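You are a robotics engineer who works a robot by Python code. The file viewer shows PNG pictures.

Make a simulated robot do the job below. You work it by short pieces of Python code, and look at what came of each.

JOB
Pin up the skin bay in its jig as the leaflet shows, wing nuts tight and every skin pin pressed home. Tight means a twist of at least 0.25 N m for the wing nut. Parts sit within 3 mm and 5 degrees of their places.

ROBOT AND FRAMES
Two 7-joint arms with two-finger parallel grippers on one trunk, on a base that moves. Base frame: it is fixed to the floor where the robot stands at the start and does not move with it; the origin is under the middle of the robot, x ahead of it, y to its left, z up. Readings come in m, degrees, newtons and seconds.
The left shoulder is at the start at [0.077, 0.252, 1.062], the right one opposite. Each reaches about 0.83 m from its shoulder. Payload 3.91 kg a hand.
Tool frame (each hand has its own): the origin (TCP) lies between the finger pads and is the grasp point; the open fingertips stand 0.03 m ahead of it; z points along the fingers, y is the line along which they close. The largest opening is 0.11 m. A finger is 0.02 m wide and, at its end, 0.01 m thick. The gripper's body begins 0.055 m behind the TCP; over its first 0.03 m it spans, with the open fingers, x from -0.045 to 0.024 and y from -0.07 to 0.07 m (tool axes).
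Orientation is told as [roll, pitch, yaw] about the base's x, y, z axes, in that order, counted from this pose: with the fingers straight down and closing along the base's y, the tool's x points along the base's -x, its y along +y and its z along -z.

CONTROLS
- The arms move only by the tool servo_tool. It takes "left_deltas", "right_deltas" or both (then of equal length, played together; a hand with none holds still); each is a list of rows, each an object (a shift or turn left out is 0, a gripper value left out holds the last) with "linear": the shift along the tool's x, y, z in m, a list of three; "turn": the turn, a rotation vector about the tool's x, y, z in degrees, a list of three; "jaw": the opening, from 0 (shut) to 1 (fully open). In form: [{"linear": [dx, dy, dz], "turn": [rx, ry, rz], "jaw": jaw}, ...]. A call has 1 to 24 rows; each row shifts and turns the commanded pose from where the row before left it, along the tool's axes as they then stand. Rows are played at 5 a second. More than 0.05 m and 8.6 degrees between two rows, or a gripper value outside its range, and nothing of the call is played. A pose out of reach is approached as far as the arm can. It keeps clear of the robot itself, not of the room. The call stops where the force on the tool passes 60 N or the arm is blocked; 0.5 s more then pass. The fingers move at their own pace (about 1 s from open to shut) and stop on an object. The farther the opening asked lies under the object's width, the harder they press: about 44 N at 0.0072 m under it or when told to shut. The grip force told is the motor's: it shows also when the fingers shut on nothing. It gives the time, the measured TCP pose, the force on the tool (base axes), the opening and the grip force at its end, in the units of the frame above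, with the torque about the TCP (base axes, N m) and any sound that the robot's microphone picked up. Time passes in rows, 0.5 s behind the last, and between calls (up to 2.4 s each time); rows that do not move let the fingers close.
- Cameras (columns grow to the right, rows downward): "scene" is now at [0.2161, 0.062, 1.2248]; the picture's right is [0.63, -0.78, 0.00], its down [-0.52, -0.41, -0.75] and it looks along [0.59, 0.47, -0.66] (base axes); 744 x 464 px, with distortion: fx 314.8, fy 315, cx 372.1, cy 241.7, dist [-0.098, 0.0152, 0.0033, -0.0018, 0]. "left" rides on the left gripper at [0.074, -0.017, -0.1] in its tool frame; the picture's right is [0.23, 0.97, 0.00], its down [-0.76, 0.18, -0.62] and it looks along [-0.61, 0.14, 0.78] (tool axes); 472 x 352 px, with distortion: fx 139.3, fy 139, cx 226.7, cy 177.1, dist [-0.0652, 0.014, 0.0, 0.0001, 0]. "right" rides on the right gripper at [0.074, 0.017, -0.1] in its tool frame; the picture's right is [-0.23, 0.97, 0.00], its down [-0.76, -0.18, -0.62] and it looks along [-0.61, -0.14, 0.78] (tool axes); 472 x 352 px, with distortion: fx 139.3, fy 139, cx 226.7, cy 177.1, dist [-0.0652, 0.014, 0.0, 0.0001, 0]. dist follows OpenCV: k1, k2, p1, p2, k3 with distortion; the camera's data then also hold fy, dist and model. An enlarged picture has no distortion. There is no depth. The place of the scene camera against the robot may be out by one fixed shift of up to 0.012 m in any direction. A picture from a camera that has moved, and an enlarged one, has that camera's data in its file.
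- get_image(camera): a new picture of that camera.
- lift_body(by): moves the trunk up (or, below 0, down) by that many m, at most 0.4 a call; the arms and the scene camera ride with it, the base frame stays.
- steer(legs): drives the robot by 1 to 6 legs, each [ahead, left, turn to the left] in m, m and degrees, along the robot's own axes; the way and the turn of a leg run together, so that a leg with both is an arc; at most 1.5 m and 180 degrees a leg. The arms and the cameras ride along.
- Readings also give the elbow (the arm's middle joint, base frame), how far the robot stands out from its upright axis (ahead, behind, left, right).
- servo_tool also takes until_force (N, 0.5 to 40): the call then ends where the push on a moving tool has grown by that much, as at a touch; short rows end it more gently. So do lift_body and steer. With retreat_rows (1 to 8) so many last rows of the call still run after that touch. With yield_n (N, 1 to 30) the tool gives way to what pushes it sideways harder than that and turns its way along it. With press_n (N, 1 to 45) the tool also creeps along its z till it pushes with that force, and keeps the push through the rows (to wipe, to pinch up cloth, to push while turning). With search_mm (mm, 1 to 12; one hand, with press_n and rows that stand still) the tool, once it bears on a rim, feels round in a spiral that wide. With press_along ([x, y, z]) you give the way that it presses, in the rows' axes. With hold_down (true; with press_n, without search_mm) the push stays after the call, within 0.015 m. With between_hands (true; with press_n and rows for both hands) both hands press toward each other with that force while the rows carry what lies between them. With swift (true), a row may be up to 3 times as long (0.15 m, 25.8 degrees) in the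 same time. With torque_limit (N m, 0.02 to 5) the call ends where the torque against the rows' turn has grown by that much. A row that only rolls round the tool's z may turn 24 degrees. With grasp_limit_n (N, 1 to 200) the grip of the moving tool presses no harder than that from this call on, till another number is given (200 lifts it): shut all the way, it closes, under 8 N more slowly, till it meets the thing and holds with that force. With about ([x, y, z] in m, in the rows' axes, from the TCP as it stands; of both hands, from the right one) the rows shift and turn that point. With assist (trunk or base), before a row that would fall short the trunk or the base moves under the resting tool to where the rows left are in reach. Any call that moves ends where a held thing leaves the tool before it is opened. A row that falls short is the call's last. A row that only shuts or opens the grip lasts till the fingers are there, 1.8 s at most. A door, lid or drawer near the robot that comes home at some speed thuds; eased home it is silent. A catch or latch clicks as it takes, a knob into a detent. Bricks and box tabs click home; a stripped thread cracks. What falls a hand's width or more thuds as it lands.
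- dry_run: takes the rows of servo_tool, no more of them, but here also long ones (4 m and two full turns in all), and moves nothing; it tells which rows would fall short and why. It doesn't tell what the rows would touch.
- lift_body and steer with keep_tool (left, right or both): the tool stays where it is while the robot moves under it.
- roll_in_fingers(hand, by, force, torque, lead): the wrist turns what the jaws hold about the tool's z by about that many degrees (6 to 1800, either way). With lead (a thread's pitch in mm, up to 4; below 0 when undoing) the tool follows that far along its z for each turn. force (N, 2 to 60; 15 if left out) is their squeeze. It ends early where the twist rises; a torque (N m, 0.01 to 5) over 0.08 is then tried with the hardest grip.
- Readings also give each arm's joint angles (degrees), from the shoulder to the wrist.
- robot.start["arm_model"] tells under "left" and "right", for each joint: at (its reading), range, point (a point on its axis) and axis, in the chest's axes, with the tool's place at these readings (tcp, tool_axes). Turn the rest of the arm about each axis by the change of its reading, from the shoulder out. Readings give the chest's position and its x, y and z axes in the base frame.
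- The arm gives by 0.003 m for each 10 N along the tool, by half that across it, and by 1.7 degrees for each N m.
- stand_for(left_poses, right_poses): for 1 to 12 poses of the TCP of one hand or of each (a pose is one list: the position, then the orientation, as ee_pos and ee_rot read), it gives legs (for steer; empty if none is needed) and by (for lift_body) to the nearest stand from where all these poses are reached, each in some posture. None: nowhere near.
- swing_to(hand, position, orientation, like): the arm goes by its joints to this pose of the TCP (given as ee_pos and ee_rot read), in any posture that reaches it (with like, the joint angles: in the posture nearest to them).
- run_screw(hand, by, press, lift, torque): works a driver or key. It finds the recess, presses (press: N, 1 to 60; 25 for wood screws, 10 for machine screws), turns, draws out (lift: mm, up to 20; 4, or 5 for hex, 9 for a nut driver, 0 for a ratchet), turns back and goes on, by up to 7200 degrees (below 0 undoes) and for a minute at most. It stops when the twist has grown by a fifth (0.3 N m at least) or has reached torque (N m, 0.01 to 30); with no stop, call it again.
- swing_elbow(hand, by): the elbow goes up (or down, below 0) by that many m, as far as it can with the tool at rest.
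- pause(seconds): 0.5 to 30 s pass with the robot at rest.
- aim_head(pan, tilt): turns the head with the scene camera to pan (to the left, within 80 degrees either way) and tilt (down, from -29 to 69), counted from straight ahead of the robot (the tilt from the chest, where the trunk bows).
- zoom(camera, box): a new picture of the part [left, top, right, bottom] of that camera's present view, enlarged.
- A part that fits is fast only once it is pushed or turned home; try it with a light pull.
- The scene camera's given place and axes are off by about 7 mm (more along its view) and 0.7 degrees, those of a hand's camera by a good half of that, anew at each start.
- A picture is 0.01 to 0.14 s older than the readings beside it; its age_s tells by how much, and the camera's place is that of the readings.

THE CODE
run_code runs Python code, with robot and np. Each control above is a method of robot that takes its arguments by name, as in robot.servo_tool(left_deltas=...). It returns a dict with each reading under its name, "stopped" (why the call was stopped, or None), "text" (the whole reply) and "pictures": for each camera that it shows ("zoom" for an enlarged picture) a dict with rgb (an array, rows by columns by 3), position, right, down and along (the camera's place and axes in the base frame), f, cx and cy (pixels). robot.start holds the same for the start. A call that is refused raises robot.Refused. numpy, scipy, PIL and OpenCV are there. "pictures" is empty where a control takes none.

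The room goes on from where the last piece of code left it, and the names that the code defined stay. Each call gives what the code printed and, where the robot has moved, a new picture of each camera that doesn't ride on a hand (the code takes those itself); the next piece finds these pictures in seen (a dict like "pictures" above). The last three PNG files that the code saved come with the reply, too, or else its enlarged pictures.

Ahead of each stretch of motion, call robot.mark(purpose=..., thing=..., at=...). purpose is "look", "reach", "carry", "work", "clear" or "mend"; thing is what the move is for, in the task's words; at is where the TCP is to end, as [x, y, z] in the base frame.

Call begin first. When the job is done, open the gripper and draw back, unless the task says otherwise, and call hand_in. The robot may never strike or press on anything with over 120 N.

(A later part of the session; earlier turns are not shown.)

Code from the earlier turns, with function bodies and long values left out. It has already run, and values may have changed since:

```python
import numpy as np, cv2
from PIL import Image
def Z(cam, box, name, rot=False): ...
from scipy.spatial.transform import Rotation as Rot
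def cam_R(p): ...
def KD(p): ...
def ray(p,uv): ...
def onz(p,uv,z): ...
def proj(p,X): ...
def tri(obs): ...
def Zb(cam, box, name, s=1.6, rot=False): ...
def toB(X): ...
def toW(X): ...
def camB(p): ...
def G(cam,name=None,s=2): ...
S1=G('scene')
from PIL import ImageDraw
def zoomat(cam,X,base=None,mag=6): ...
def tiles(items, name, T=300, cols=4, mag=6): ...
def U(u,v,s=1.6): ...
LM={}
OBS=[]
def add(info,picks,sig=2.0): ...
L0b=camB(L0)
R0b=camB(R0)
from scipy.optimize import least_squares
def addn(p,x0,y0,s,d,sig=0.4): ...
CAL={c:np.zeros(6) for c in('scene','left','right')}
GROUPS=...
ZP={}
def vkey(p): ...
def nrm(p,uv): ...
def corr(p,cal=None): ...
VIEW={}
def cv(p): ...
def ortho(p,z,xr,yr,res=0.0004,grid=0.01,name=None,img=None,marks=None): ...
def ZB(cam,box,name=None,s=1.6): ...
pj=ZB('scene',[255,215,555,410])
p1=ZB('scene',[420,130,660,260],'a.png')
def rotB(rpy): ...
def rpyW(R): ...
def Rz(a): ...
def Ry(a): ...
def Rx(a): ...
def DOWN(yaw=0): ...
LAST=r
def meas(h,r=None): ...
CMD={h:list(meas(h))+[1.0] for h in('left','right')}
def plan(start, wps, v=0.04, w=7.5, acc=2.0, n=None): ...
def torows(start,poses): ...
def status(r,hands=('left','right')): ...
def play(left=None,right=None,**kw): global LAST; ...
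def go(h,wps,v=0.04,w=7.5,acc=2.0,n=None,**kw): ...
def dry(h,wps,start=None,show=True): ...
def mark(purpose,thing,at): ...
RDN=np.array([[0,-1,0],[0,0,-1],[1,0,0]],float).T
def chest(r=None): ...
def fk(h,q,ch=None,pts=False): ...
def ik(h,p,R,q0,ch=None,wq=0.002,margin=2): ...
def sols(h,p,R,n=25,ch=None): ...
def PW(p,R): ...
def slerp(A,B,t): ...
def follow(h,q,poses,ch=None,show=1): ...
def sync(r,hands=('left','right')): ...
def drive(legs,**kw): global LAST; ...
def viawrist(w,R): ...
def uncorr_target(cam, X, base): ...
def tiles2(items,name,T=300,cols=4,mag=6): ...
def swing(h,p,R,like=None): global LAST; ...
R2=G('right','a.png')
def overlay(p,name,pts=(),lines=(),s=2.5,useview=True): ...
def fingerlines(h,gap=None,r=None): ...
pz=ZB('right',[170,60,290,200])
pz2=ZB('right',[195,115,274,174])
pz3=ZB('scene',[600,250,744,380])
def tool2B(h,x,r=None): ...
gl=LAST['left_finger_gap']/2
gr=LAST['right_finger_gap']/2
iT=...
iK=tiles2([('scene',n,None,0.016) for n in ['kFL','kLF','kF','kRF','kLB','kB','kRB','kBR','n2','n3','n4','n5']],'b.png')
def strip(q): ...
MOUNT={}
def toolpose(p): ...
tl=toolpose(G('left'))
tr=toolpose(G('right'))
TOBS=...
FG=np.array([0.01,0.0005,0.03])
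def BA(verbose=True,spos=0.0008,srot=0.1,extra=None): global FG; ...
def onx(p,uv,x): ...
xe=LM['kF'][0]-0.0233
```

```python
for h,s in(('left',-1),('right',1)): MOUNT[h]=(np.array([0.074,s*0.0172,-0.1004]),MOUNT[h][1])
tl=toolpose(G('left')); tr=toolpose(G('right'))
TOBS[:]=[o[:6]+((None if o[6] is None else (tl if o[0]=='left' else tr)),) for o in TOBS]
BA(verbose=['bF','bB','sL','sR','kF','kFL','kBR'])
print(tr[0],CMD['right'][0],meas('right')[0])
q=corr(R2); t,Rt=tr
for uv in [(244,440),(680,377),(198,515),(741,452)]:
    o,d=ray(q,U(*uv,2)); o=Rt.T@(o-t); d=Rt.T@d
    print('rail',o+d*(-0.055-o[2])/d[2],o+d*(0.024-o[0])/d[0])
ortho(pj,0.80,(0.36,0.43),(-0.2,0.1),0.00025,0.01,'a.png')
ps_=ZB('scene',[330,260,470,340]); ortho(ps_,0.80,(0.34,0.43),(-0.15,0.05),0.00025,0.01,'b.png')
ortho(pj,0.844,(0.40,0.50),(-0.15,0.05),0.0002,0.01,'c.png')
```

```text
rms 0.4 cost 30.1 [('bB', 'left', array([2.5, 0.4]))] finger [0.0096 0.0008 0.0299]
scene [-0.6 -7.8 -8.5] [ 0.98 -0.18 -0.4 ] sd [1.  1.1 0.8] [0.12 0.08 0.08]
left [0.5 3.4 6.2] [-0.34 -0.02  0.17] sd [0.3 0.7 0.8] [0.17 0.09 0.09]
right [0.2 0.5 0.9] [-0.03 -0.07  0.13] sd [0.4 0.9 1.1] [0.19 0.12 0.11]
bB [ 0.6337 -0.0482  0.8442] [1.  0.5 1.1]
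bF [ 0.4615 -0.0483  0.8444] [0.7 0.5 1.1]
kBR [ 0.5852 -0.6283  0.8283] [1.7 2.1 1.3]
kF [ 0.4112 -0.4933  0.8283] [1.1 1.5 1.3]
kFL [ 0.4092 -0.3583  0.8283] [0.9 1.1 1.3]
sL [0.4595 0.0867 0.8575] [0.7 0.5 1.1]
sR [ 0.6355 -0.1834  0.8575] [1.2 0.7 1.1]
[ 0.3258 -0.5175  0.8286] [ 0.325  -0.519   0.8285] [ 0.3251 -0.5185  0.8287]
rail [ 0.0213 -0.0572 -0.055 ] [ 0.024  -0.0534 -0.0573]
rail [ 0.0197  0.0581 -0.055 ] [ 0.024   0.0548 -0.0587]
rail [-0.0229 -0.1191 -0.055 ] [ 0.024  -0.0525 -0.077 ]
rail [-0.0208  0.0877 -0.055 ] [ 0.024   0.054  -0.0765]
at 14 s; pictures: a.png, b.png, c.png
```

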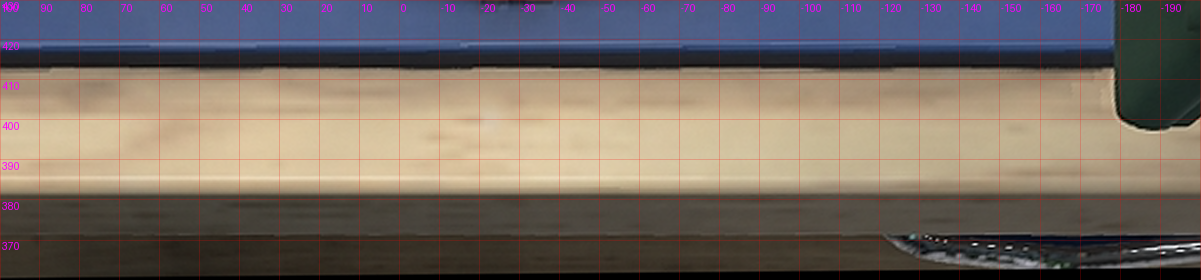

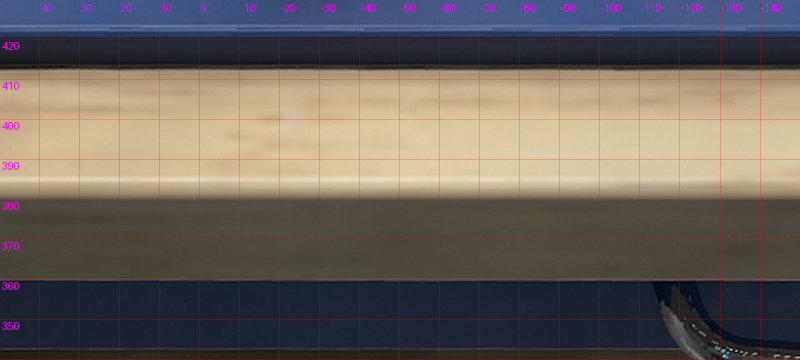

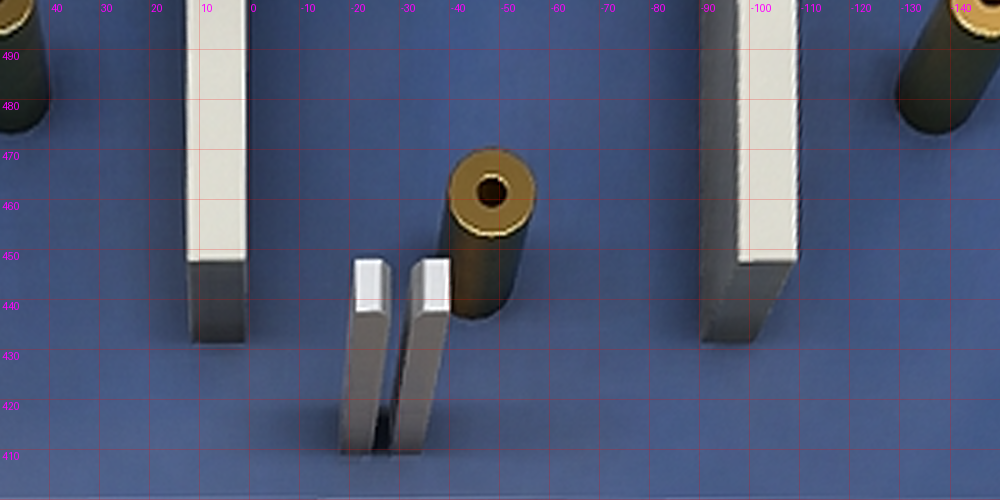

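```python
r=go('right',[([0.345,-0.519,0.8268],),([0.383,-0.519,0.8268],)],v=0.015)
def jaw(h,j,**kw):
    return play(**{h:[(CMD[h][0],CMD[h][1],j)]},**kw)
if not r['stopped'] and np.linalg.norm(r['right_ft_force'])<5:
    r=jaw('right',0.0)
    mark("carry","skin",[0.433,-0.074,0.846])
    r=go('right',[([0.383,-0.519,0.862],)],v=0.01)
R3=G('right','a.png')
```

```text
t 15.9 stopped: None
right pos [ 0.3831 -0.5182  0.8273] -cmd [0.1 0.8 0.5] rot-cmd [ 0.1 -0.  -0.2] F [-0.2  0.2  0.2] M [-0.    0.01  0.03] gap 0.0145 grip 0.1 q [57.2, 85.3, -65.0, 103.2, -71.9, -42.6, 63.7] elb [-0.042 -0.583  1.021]
  > right joints allow a turn about the tool's z of: [100.0, -230.0]
t 16.5 stopped: None
right pos [ 0.3829 -0.5182  0.827 ] -cmd [-0.1  0.8  0.2] rot-cmd [-0.   0.  -0.2] F [-0.3 -0.3 -0.2] M [-0.03 -0.04 -0.03] gap 0.0027 grip 43.9 q [57.2, 85.2, -65.0, 103.2, -72.0, -42.6, 63.6] elb [-0.039 -0.58   1.017]
  > right joints allow a turn about the tool's z of: [100.0, -230.0]
t 18.2 stopped: None
right pos [ 0.3834 -0.5176  0.8599] -cmd [ 0.4  1.4 -2.1] rot-cmd [ 0.   0.1 -0.1] F [-0.3 -0.6 -4.9] M [-0.14  0.65  0.02] gap 0.0029 grip 44.3 q [58.3, 89.4, -63.1, 107.5, -67.8, -40.4, 61.5] elb [-0.045 -0.584  1.041]
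  > right joints allow a turn about the tool's z of: [110.0, -230.0]
at 18 s; pictures: scene, a.png
```

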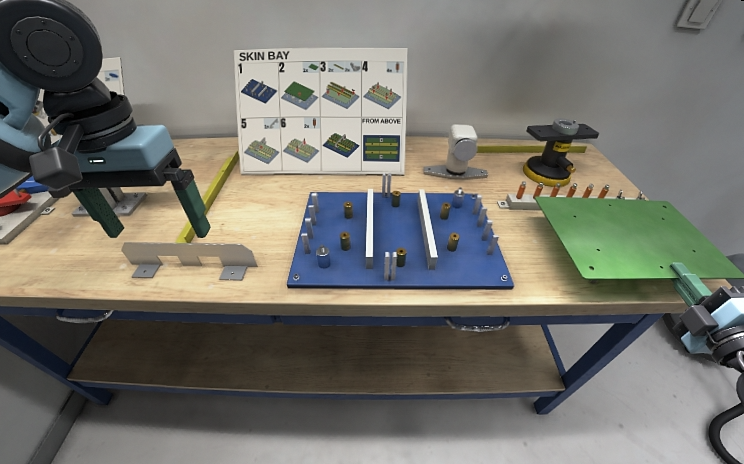

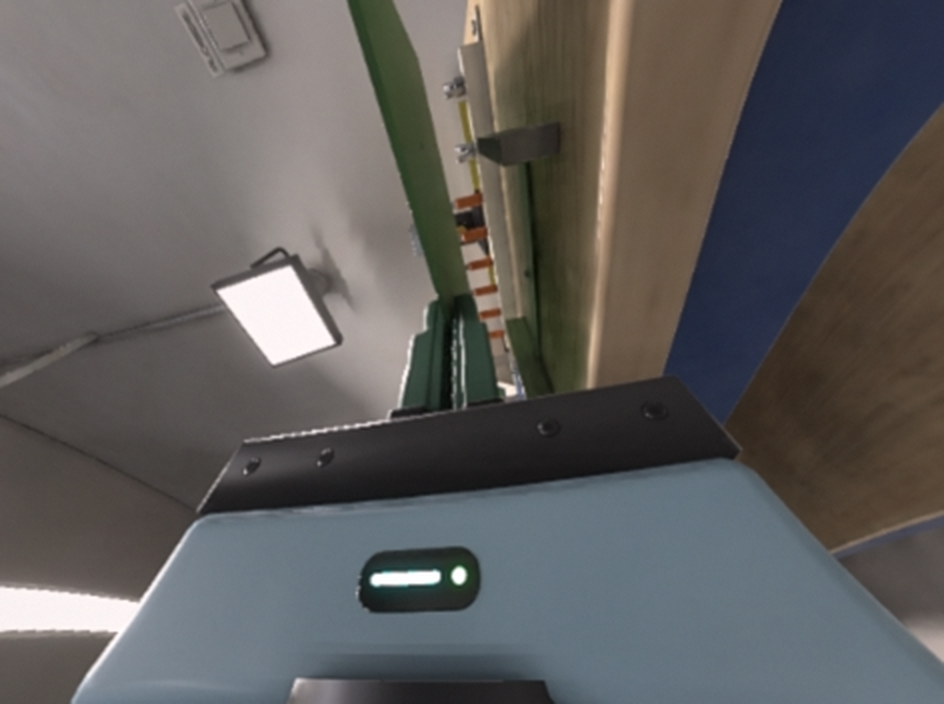

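```python
KN=['kFL','kLF','kF','kRF','kLB','kB','kRB','kBR']
kc=np.mean([LM[n] for n in ['kLF','kRF','kLB','kRB','kF','kB']],0)
print({n:((LM[n]-kc)*1000).round(1) for n in KN})
BN=['sL','bLF','bF','bRF','bLB','bB','bRB','sR']
jc=np.mean([LM[n] for n in BN[1:-1]],0); print(jc,{n:((LM[n]-jc)*1000).round(1) for n in BN})
def blob(img,c=None,thr=None,rmax=None):
    # centre of the hole: region differing from the surrounding colour, nearest to c
    im=cv2.GaussianBlur(img.astype('f'),(0,0),1.5); H,W=im.shape[:2]; c=np.array([W/2,H/2]) if c is None else c
    bg=np.median(im.reshape(-1,3),0); d=np.linalg.norm(im-bg,axis=2)
    thr=thr or 0.38*np.linalg.norm(bg)
    m=cv2.morphologyEx((d>thr).astype('uint8'),cv2.MORPH_CLOSE,np.ones((9,9),'uint8'))
    cs,_=cv2.findContours(m,cv2.RETR_EXTERNAL,cv2.CHAIN_APPROX_NONE); best=None
    for k in cs:
        x,y,w,h=cv2.boundingRect(k)
        if cv2.contourArea(k)<150 or x==0 or y==0 or x+w>=W or y+h>=H: continue
        hu=cv2.convexHull(k); M=cv2.moments(hu); p=np.array([M['m10'],M['m01']])/M['m00']
        if best is None or np.linalg.norm(p-c)<best[0]: best=(np.linalg.norm(p-c),p,hu)
    return best
def autopick(info,name,T=300,cols=4,idx=None,thr=None):
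    arr=info[0]['rgb'].copy(); out={}
    for i,q in enumerate(info):
        if idx is not None and i not in idx: continue
        x0,y0=(i%cols)*T,(i//cols)*T
        b=blob(q['rgb'][y0+14:y0+T-2,x0+2:x0+T-2],thr=thr)
        if b is None: continue
        out[i]=tuple(b[1]+[x0+2,y0+14]); cv2.polylines(arr,[b[2]+np.array([x0+2,y0+14])],True,(255,0,0),1)
    Image.fromarray(arr).save(name); return out
KM={'kFL':[-0.088,0.135,0],'kLF':[-0.046,0.1,0],'kF':[-0.086,0,0],'kRF':[-0.046,-0.1,0],'kLB':[0.046,0.1,0],'kB':[0.086,0,0],'kRB':[0.046,-0.1,0],'kBR':[0.088,-0.135,0]}
def fitpose(obs,c0,R0_,prior=None):
    # obs: (corrected cam, uv, model point, sigma_m)
    rays=[ray(p,uv) for p,uv,m,s in obs]
    def f(x):
        R=Rot.from_rotvec(x[3:]).as_matrix()@R0_; r=[]
        for (o,d),(p,uv,m,s) in zip(rays,obs):
            v=x[:3]+R@np.array(m)-o; r.append((v-d*(v@d))/s)
        if prior: r.append(prior(x[:3],R))
        return np.concatenate(r)
    s=least_squares(f,np.r_[c0,0,0,0],x_scale=0.001); sd=np.sqrt(np.diag(np.linalg.pinv(s.jac.T@s.jac)))
    R=Rot.from_rotvec(s.x[3:]).as_matrix()@R0_
    print('pose',s.x[:3],Rot.from_matrix(R).as_euler('xyz',degrees=True).round(2),'rms',s.fun.std().round(2),'sd',(sd[:3]*1000).round(1),np.degrees(sd[3:]).round(2)); return s.x[:3],R
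c0=kc+[0,0,0.031]
iK=tiles2([('scene',n,c0+KM[n],0.016) for n in KN],'a.png'); pk=autopick(iK,'a.png')
ck,Rk=fitpose([(corr(iK[i]),pk[i],KM[KN[i]],0.00015) for i in pk],c0,np.eye(3))
print(toolpose(R3)[0],Rot.from_matrix(toolpose(R3)[1]@RDN.T).as_rotvec(degrees=True))
```

```text
{'kFL': array([-88., 135.,   0.]), 'kLF': array([-46., 100.,   0.]), 'kF': array([-86.1,   0. ,  -0. ]), 'kRF': array([ -46.1, -100. ,   -0. ]), 'kLB': array([ 46.1, 100. ,   0. ]), 'kB': array([86. ,  0.1,  0. ]), 'kRB': array([  46., -100.,    0.]), 'kBR': array([  87.9, -135. ,   -0. ])}
[ 0.5475 -0.0483  0.8443] {'sL': array([-88. , 134.9,  13.2]), 'bLF': array([-46., 100.,  -0.]), 'bF': array([-86. ,   0. ,   0.1]), 'bRF': array([ -46.1, -100.1,    0. ]), 'bLB': array([ 46.1, 100.1,   0. ]), 'bB': array([86.2,  0. , -0.1]), 'bRB': array([  45.9, -100. ,    0. ]), 'sR': array([  88. , -135.1,   13.2])}
pose [ 0.4973 -0.4929  0.8617] [0.05 0.3  0.09] rms 0.13 sd [0.4 0.4 0.3] [0.05 0.06 0.03]
[ 0.3816 -0.5201  0.8606] [-0.0372  0.1735 -0.1472]
at 18 s; pictures: a.png
```

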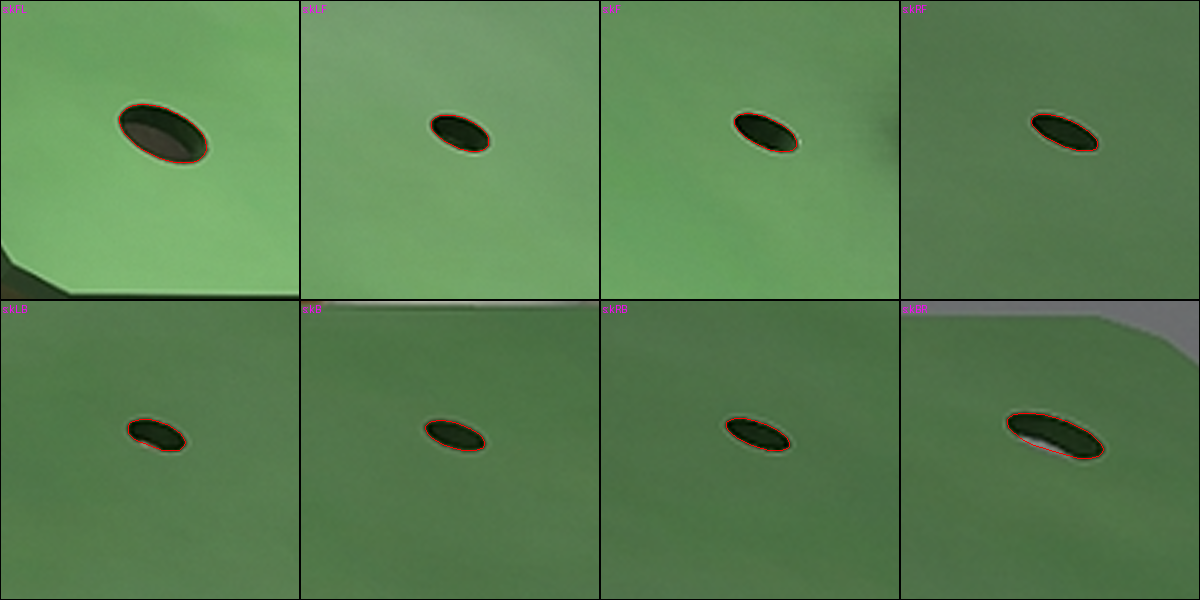

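```python
Rs=Ry(-0.3)@Rz(-0.07)@RDN
ps=plan(CMD['right'],[([0.388,-0.49,0.888],),([0.412,-0.30,0.895],Rs),([0.431,-0.11,0.892],),([0.4332,-0.0744,0.882],)],v=0.028,acc=4)
t=robot.dry_run(right_deltas=torows(CMD['right'],ps))['text']; print(len(ps),t)
if 'every row' in t: r=play(right=ps)
def viewfix(cam,labs,name,hs=0.016):
    it=tiles2([(cam,n,None,hs) for n in labs],name); return it
c0=CMD['right'][0]+[0.1143,0.0261,0]
iK=tiles2([('scene',n,c0+KM[n],0.016) for n in KN]+[('scene',n,None,0.016) for n in ['cFL','cFR','fR','n1']],'a.png'); pk=autopick(iK,'a.png',idx=range(8))
ck,Rk=fitpose([(corr(iK[i]),pk[i],KM[KN[i]],0.00015) for i in pk],c0,np.eye(3))
```

```text
21 every row is in reach
t 23.6 stopped: None
right pos [ 0.4329 -0.076   0.8827] -cmd [-0.3 -1.6  0.7] rot-cmd [0.1 0.2 0.3] F [-0.2 -0.5 -6.2] M [-0.18  0.66  0.05] gap 0.0029 grip 44.4 q [76.1, 24.9, -71.5, 112.7, -37.4, -76.7, -11.1] elb [ 0.148 -0.364  0.845]
  > right joints allow a turn about the tool's z of: [190.0, -230.0]
pose [ 0.5473 -0.0476  0.8842] [0.1  0.07 0.34] rms 0.4 sd [0.3 0.1 0.2] [0.06 0.06 0.05]
at 24 s; pictures: scene, a.png
```

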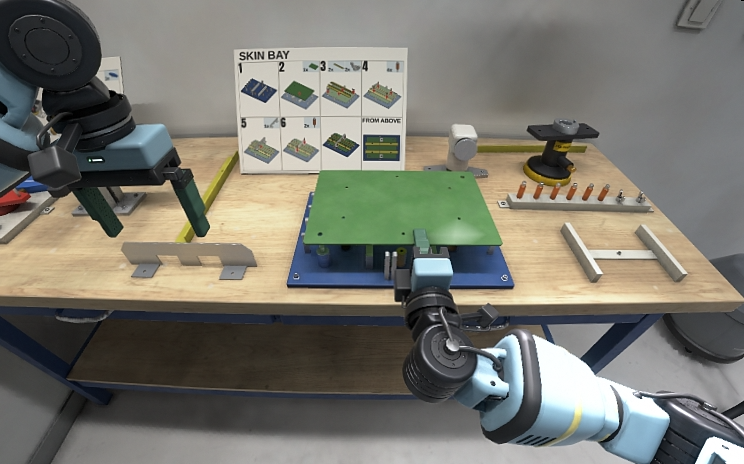

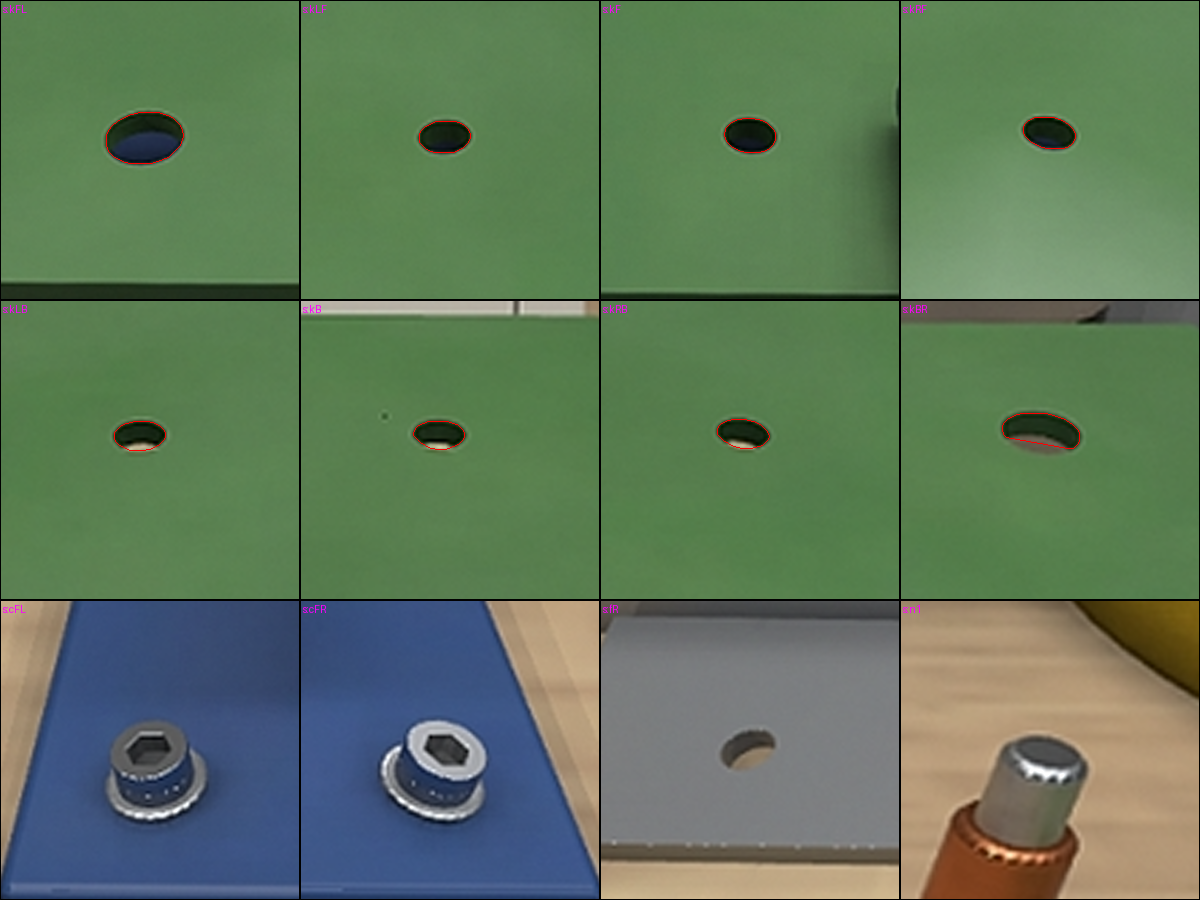

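```python
r=go('right',[([0.4333,-0.0744,0.8605],Rz(-0.32)@Rx(-0.08)@CMD['right'][1])],v=0.008)
c0=np.array([0.5475,-0.0483,0.8626])
iK=tiles2([('scene',n,c0+KM[n],0.016) for n in KN]+[('scene',n,None,0.016) for n in ['cFL','cFR']]+[('left','kFL',c0+KM['kFL'],0.016),('left','cFL',None,0.016)],'a.png'); pk=autopick(iK,'a.png',idx=range(8),thr=35)
ck,Rk=fitpose([(corr(iK[i]),pk[i],KM[KN[i]],0.00015) for i in pk],c0,np.eye(3))
```

```text
t 24.7 stopped: None
right pos [ 0.4358 -0.0751  0.8602] -cmd [ 2.5 -0.7 -0.3] rot-cmd [0.1 0.3 0.1] F [ 0.4 -0.1 -4.9] M [-0.19  0.64 -0.02] gap 0.0029 grip 44.3 q [74.4, 24.4, -72.3, 110.1, -40.1, -75.7, -8.9] elb [ 0.143 -0.364  0.834]
  > right joints allow a turn about the tool's z of: [200.0, -230.0]
pose [ 0.5479 -0.0483  0.8625] [-0.04  0.17 -0.12] rms 0.15 sd [0.3 0.1 0.2] [0.06 0.07 0.05]
at 25 s; pictures: scene, a.png
```

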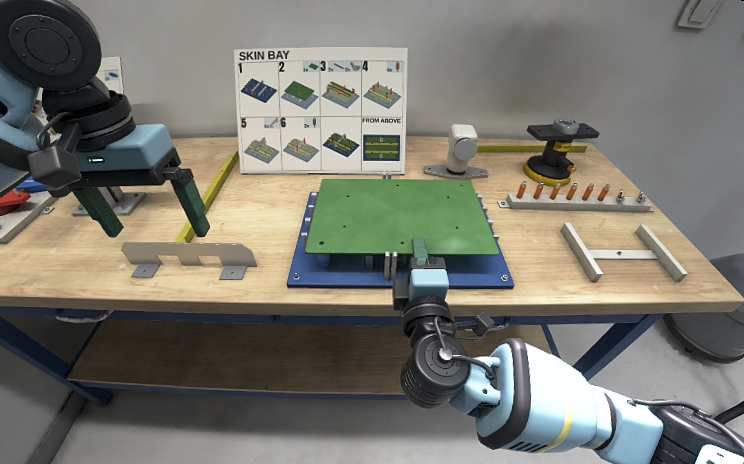

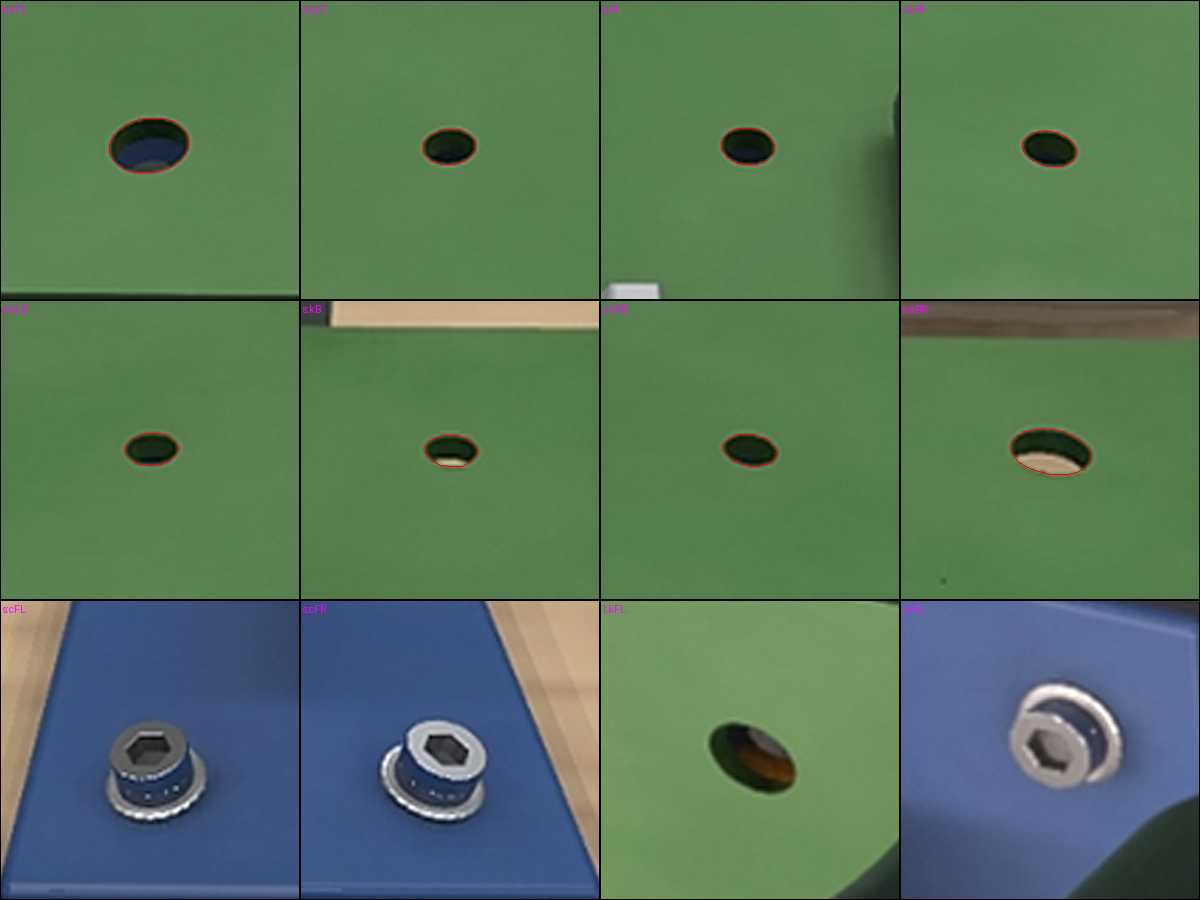

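```python
r=go('right',[([0.4331,-0.0744,0.8450],Rz(0.08)@CMD['right'][1])],v=0.003,acc=1,until_force=7)
c0=np.array([0.5475,-0.0483,0.8473])
iK=tiles2([('scene',n,c0+KM[n],0.016) for n in KN],'a.png'); pk=autopick(iK,'b.png',idx=range(1,7),thr=35)
ck,Rk=fitpose([(corr(iK[i]),pk[i],KM[KN[i]],0.00015) for i in pk],c0,np.eye(3))
```

```text
t 26.3 stopped: None
right pos [ 0.4324 -0.0736  0.8474] -cmd [-0.7  0.8  2.4] rot-cmd [0.1 0.1 0. ] F [-2.3 -0.9 -0.5] M [-0.14  0.57  0.05] gap 0.0029 grip 44.0 q [73.1, 24.4, -72.8, 108.4, -42.2, -74.5, -6.9] elb [ 0.137 -0.365  0.833]
  > right joints allow a turn about the tool's z of: [210.0, -230.0]
pose [ 0.547  -0.0483  0.8483] [ 0.07 -0.   -0.01] rms 0.09 sd [0.3 0.1 0.3] [0.07 0.08 0.06]
at 26 s; pictures: scene, a.png, b.png
```

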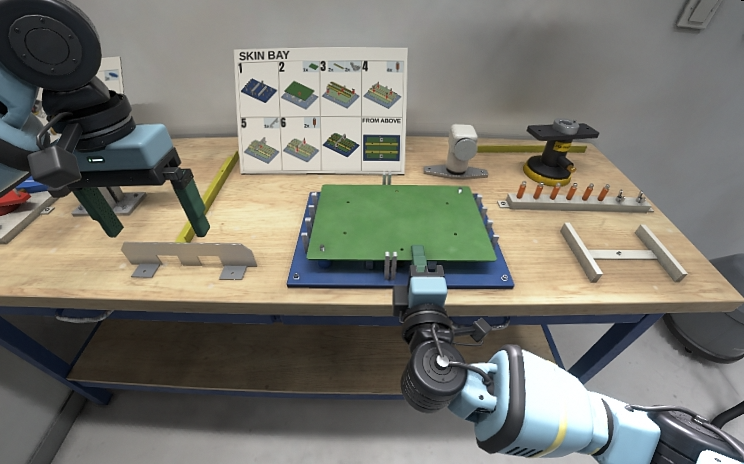

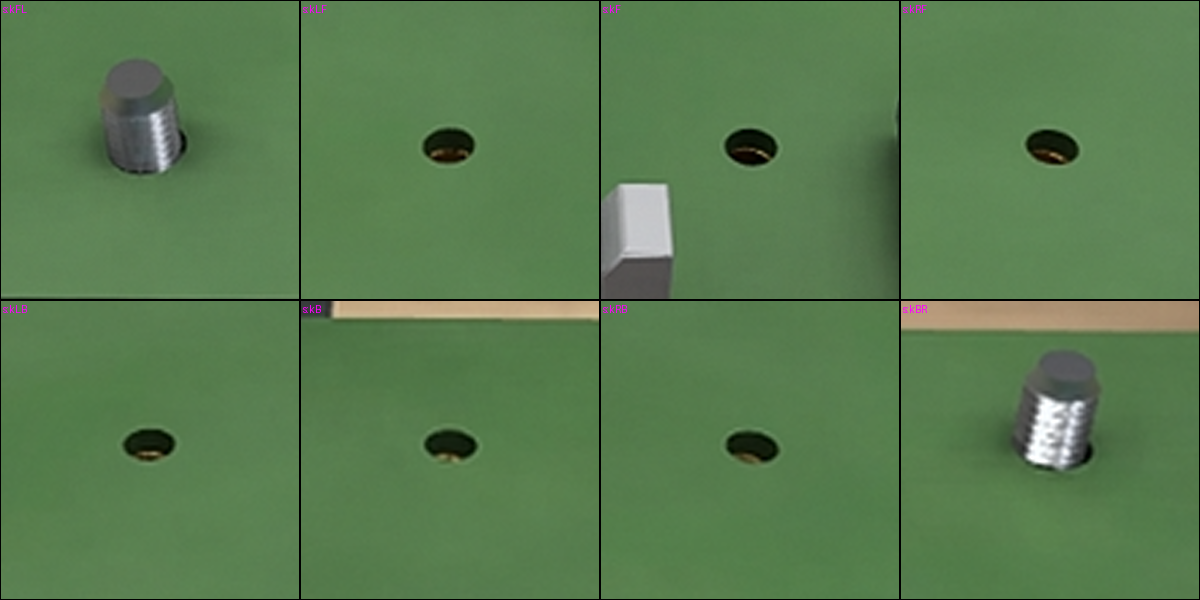

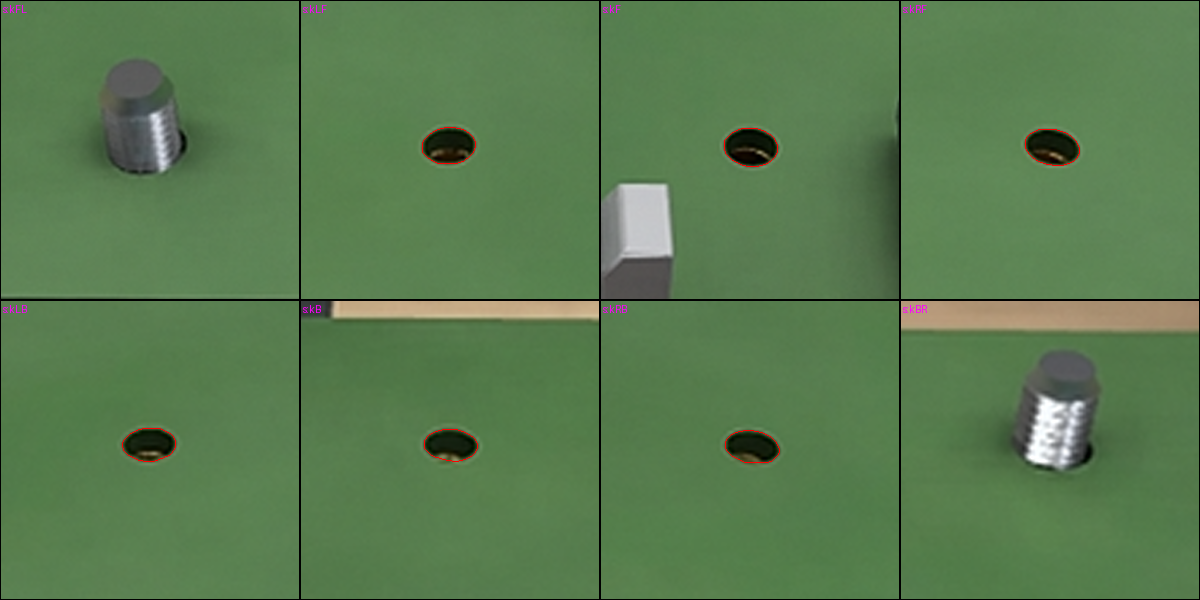

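```python
mark("clear","skin",[0.385,-0.0744,0.846])
r=play(right=[(CMD['right'][0]+[0,0,0.0007],CMD['right'][1],0.125)]*2+plan((CMD['right'][0]+[0,0,0.0007],CMD['right'][1],0.125),[([0.385,-0.0744,0.8465],)],v=0.015))
q=np.array(LAST['right_joint angles'])
for yaw in (90,0,-90):
    print('yaw',yaw)
    T_=DOWN(yaw)
    ps=plan(CMD['right'],[([0.375,-0.09,0.88],),([0.36,-0.22,0.94],slerp(CMD['right'][1],T_,0.5)),([0.36,-0.33,0.96],T_)],v=0.04,w=8)
    follow('right',q,ps,show=4)
    if len(ps)<=24: print(robot.dry_run(right_deltas=torows(CMD['right'],ps))['text'])
c0=np.array([0.5475,-0.0483,0.8473])
iK=tiles2([('scene',n,c0+KM[n],0.016) for n in KN],'a.png'); pk=autopick(iK,'a.png',idx=range(1,7),thr=35)
ck,Rk=fitpose([(corr(iK[i]),pk[i],KM[KN[i]],0.00015) for i in pk],c0,np.eye(3))
```

```text
t 29.6 stopped: None
right pos [ 0.3863 -0.0747  0.8457] -cmd [ 1.3 -0.3 -0.8] rot-cmd [0.1 0.1 0. ] F [ 0.1 -0.1  0.5] M [ 0.03 -0.03 -0.01] gap 0.0138 grip 0.1 q [68.8, 25.8, -74.0, 116.3, -45.8, -79.5, -9.7] elb [ 0.115 -0.371  0.817]
  > right joints allow a turn about the tool's z of: [220.0, -230.0]
yaw 90
0 [ 0.382 -0.078  0.855] [ 69.  26. -74. 118. -45. -80. -11.] e 0.0 elb [ 0.12 -0.37  0.82] wr [ 0.19 -0.08  0.85]
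4 [ 0.364 -0.153  0.919] [ 76.  36. -57. 137.  -3. -95. -26.] e 0.0 elb [ 0.13 -0.43  0.87] wr [ 0.19 -0.15  0.99]
8 [ 0.36  -0.239  0.945] [  83.   44.  -37.  131.   45. -107.  -35.] e 0.0 elb [ 0.14 -0.47  0.92] wr [ 0.24 -0.24  1.1 ]
12 [ 0.36  -0.313  0.959] [ 102.   53.  -48.  109.   80. -113.  -42.] e 0.0 elb [ 0.14 -0.5   1.01] wr [ 0.34 -0.31  1.15]
14 [ 0.36 -0.33  0.96] [ 109.   55.  -57.  102.   87. -113.  -45.] e 0.0 elb [ 0.14 -0.51  1.03] wr [ 0.36 -0.33  1.15]
every row is in reach
yaw 0
0 [ 0.382 -0.078  0.855] [ 69.  26. -74. 118. -45. -80. -11.] e 0.0 elb [ 0.12 -0.37  0.82] wr [ 0.19 -0.08  0.85]
4 [ 0.365 -0.143  0.915] [  69.   25.  -58.  132.  -26. -102.  -17.] e 0.0 elb [ 0.13 -0.37  0.82] wr [ 0.19 -0.1   0.97]
8 [ 0.36  -0.212  0.938] [  58.   -8.  -18.  132.  -36. -113.  -48.] e 0.0 elb [ 0.1  -0.2   0.78] wr [ 0.23 -0.15  1.06]
12 [ 0.36  -0.274  0.953] [  67.  -21.    5.  124.  -48. -113.  -54.] e 43.7 elb [ 0.13 -0.14  0.83] wr [ 0.28 -0.21  1.09]
16 [ 0.36  -0.327  0.96 ] [ 129.  -21.   85.   81.  -96. -113.  -63.] e 74.7 elb [ 0.25 -0.16  1.1 ] wr [ 0.42 -0.41  1.15]
17 [ 0.36 -0.33  0.96] [ 129.  -21.   86.   82.  -97. -113.  -62.] e 69.5 elb [ 0.25 -0.16  1.1 ] wr [ 0.42 -0.41  1.15]
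every row is in reach
yaw -90
0 [ 0.382 -0.078  0.855] [ 69.  26. -74. 118. -45. -80. -11.] e 0.0 elb [ 0.12 -0.37  0.82] wr [ 0.19 -0.08  0.85]
4 [ 0.368 -0.129  0.907] [ 66.  23. -64. 125. -46. -97.  -8.] e 0.0 elb [ 0.12 -0.36  0.81] wr [ 0.19 -0.07  0.91]
8 [ 0.362 -0.174  0.928] [  65.   12.  -51.  123.  -50. -113.   -0.] e 0.0 elb [ 0.12 -0.3   0.8 ] wr [ 0.21 -0.06  0.97]
12 [ 0.36  -0.215  0.939] [  60.   -8.  -27.  119.  -63. -113.   -1.] e 0.0 elb [ 0.1  -0.19  0.79] wr [ 0.26 -0.08  1.03]
16 [ 0.36  -0.256  0.949] [  66.  -21.   -7.  115.  -69. -113.    7.] e 15.2 elb [ 0.12 -0.13  0.82] wr [ 0.3  -0.14  1.07]
20 [ 0.36  -0.294  0.957] [  73.  -21.    8.  113.  -64. -113.   22.] e 60.1 elb [ 0.15 -0.14  0.85] wr [ 0.33 -0.21  1.09]
24 [ 0.36  -0.328  0.96 ] [ 129.  -21.   85.   81.  -97. -113.   28.] e 73.0 elb [ 0.25 -0.16  1.1 ] wr [ 0.42 -0.41  1.15]
25 [ 0.36 -0.33  0.96] [ 129.  -21.   86.   82.  -97. -113.   28.] e 69.4 elb [ 0.25 -0.16  1.1 ] wr [ 0.42 -0.41  1.15]
pose [ 0.5473 -0.0482  0.8482] [ 0.07  0.02 -0.02] rms 0.1 sd [0.3 0.1 0.3] [0.07 0.08 0.06]
at 30 s; pictures: scene, a.png
```

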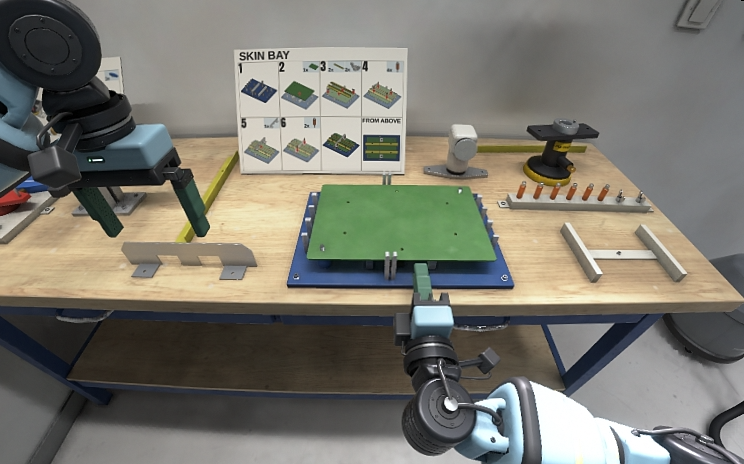

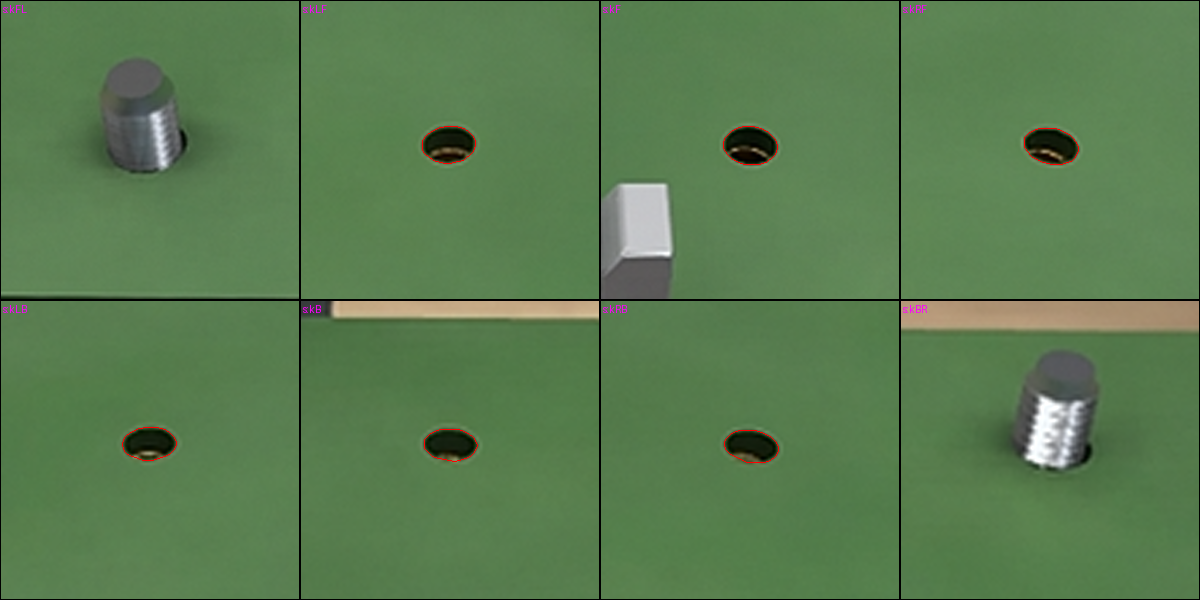

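```python
SKC=np.array([0.5474,-0.0482,0.8478])
pa=ZB('scene',[150,135,290,255],'a.png'); pb=ZB('scene',[440,110,620,215],'b.png'); pc=ZB('left',[170,100,330,220],'c.png',2.5)
```

```text
at 30 s; pictures: a.png, b.png, c.png
```

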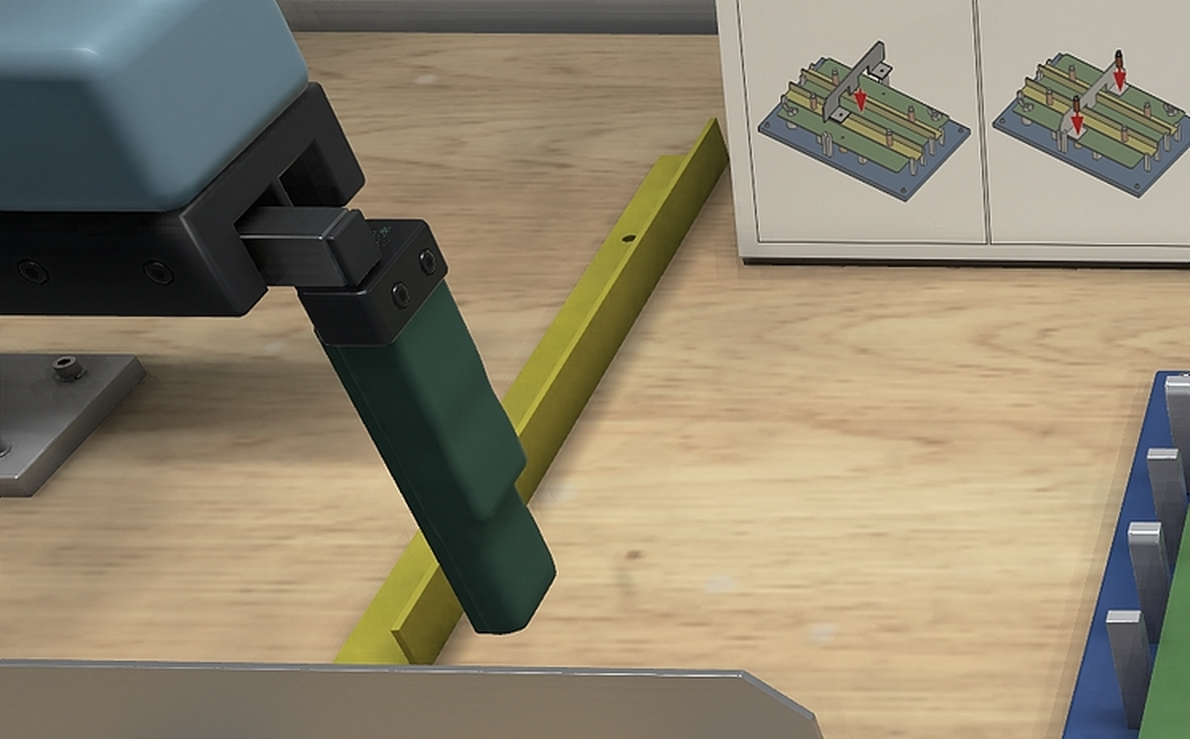

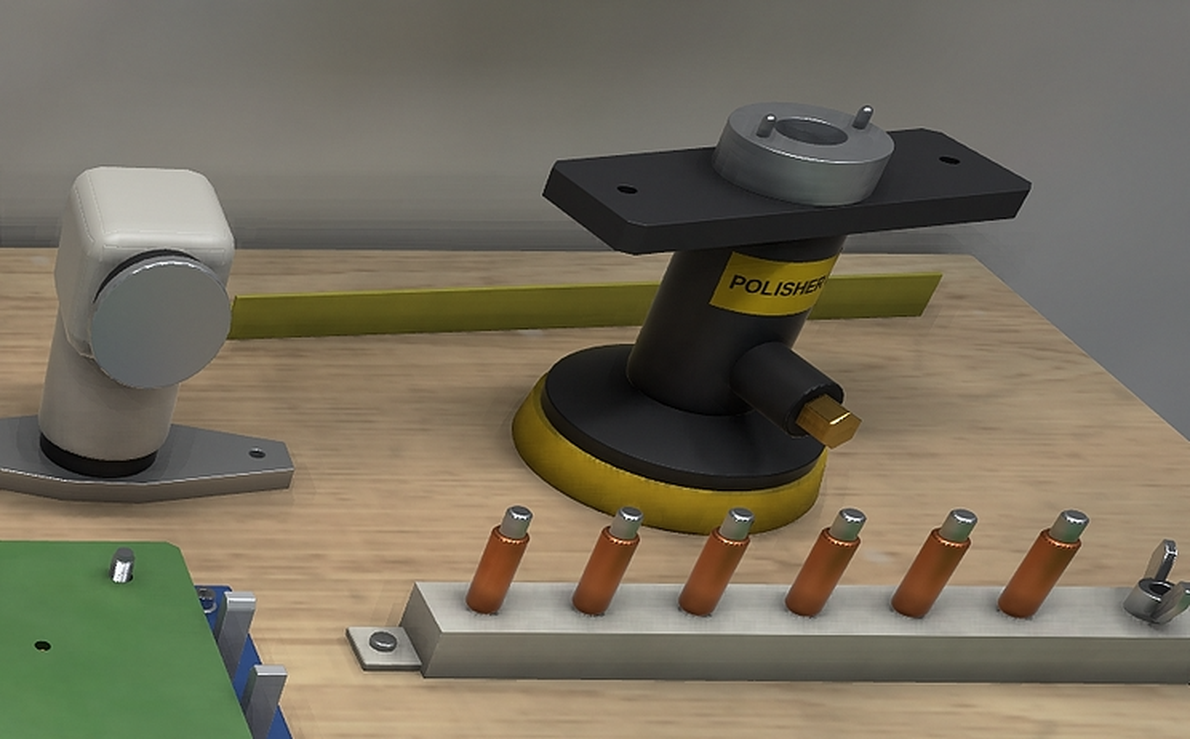

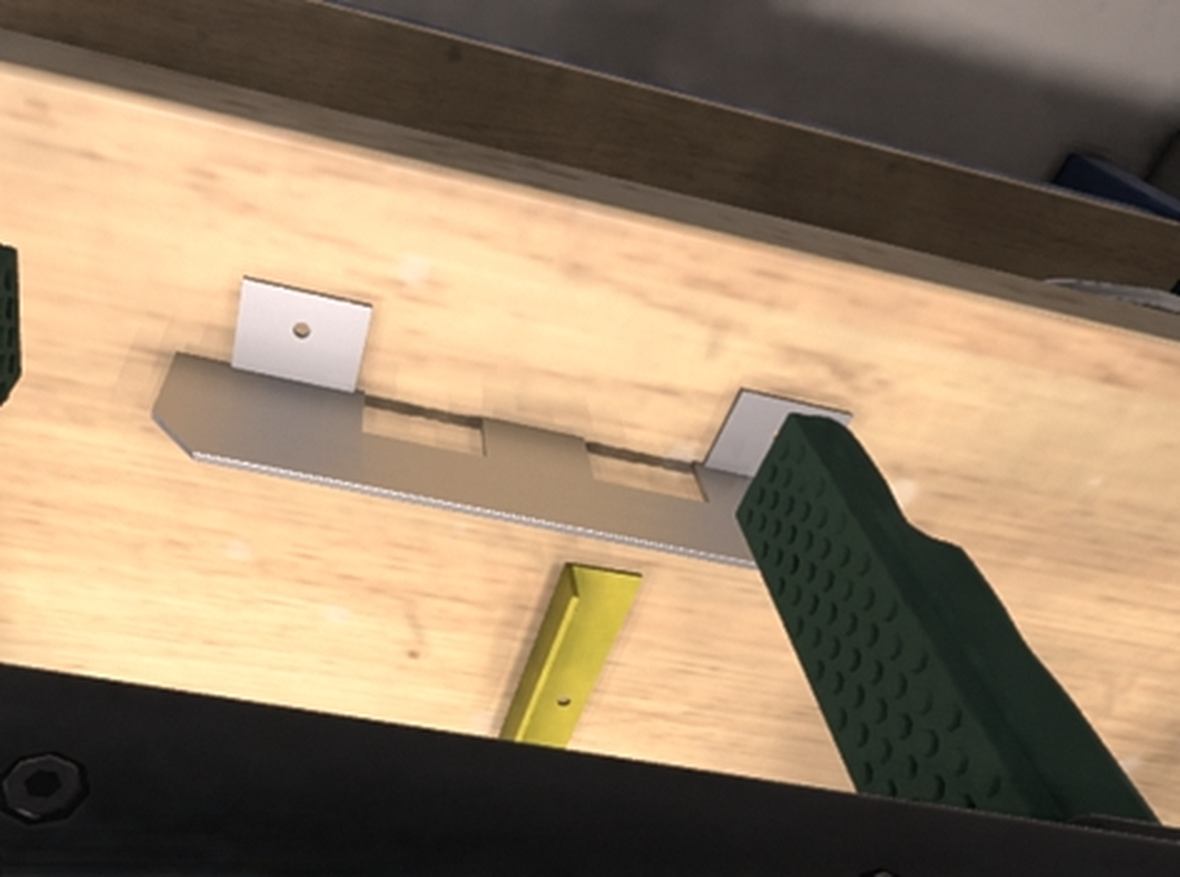

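```python
a_,b_,c_=corr(pa),corr(pb),corr(pc)
print('t1 h2',onz(a_,U(629,238.5),0.803),'h1',onz(c_,U(563.5,702,2.5),0.803),LM['t1h1'])
print('t1 near web top',tri([(a_,U(394,629)),(c_,U(574,597,2.5))]),'near corners',onz(c_,U(567,563,2.5),0.8),onz(c_,U(641,573,2.5),0.8))
for z in (0.822,0.825): print('t1 far top',onz(a_,U(714,119),z),'near',onz(a_,U(394,629),z),'t2 top L',onz(b_,U(236,297),z),'R',onz(b_,U(942,274),z))
print('t1 far foot',onz(a_,U(660,155),0.803))
print('t2 bottom',onz(b_,U(228,339),0.8),onz(b_,U(922,316),0.8),'bench back',onz(b_,U(400,251),0.8),onz(b_,U(972,255),0.8))
print('leaflet',onz(a_,U(743,264),0.8),tri([(corr(S1),(208.5,66)),(corr(G('scene')),(235,49.5))]))
q1=corr(p1)
print('polisher holes',tri([(b_,U(627,189)),(q1,U(690,240))]),tri([(b_,U(949,160)),(q1,U(967,208))]),'pin',tri([(b_,U(867,107)),(q1,U(901,168))]),'corner',tri([(b_,U(556,161)),(q1,U(624,211))]),tri([(b_,U(920,128)),(q1,U(935,178))]))
print('white top',tri([(b_,U(140,168)),(q1,U(262,216))]))
print('frame top',tri([(a_,U(742,673)),(c_,U(193,456,2.5))]),'end bottom',onz(c_,U(176,353,2.5),0.8),'notch',[onz(c_,U(*uv,2.5),0.8) for uv in [(364,392),(482,418),(584,438),(692,463)]])
pd=ZB('scene',[0,130,200,260],'a.png')
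```

```text
t1 h2 [0.7924 0.3988 0.803 ] h1 [0.5917 0.3926 0.803 ] [0.5916 0.3926 0.8032]
t1 near web top (array([0.515 , 0.3686, 0.8249]), [0.1, 0.1]) near corners [0.5182 0.3701 0.8   ] [0.5165 0.4006 0.8   ]
t1 far top [0.8664 0.3793 0.822 ] near [0.5181 0.3712 0.822 ] t2 top L [ 0.902  -0.2951  0.822 ] R [ 0.9303 -0.6429  0.822 ]
t1 far top [0.8606 0.3766 0.825 ] near [0.5149 0.3684 0.825 ] t2 top L [ 0.896 -0.293  0.825] R [ 0.924  -0.6382  0.825 ]
t1 far foot [0.8672 0.411  0.803 ]
t2 bottom [ 0.9028 -0.2968  0.8   ] [ 0.9306 -0.6444  0.8   ] bench back [ 0.9982 -0.4086  0.8   ] [ 0.9976 -0.7043  0.8   ]
leaflet [0.7769 0.3442 0.8   ] (array([0.8913, 0.3261, 1.0737]), [0.9, 0.9])
polisher holes (array([ 0.7786, -0.3897,  0.9287]), [0.1, 0.1]) (array([ 0.8119, -0.5316,  0.9271]), [0.2, 0.2]) pin (array([ 0.801 , -0.4816,  0.9518]), [0.1, 0.1]) corner (array([ 0.8044, -0.3719,  0.9287]), [0.1, 0.1]) (array([ 0.8386, -0.5323,  0.9286]), [0.3, 0.3])
white top (array([ 0.8014, -0.2082,  0.9264]), [0.4, 0.4])
frame top (array([0.4614, 0.2284, 0.8586]), [0.1, 0.1]) end bottom [0.461  0.2123 0.8   ] notch [array([0.4614, 0.2771, 0.8   ]), array([0.4623, 0.3198, 0.8   ]), array([0.462 , 0.3578, 0.8   ]), array([0.4633, 0.3999, 0.8   ])]
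at 30 s; pictures: a.png
```

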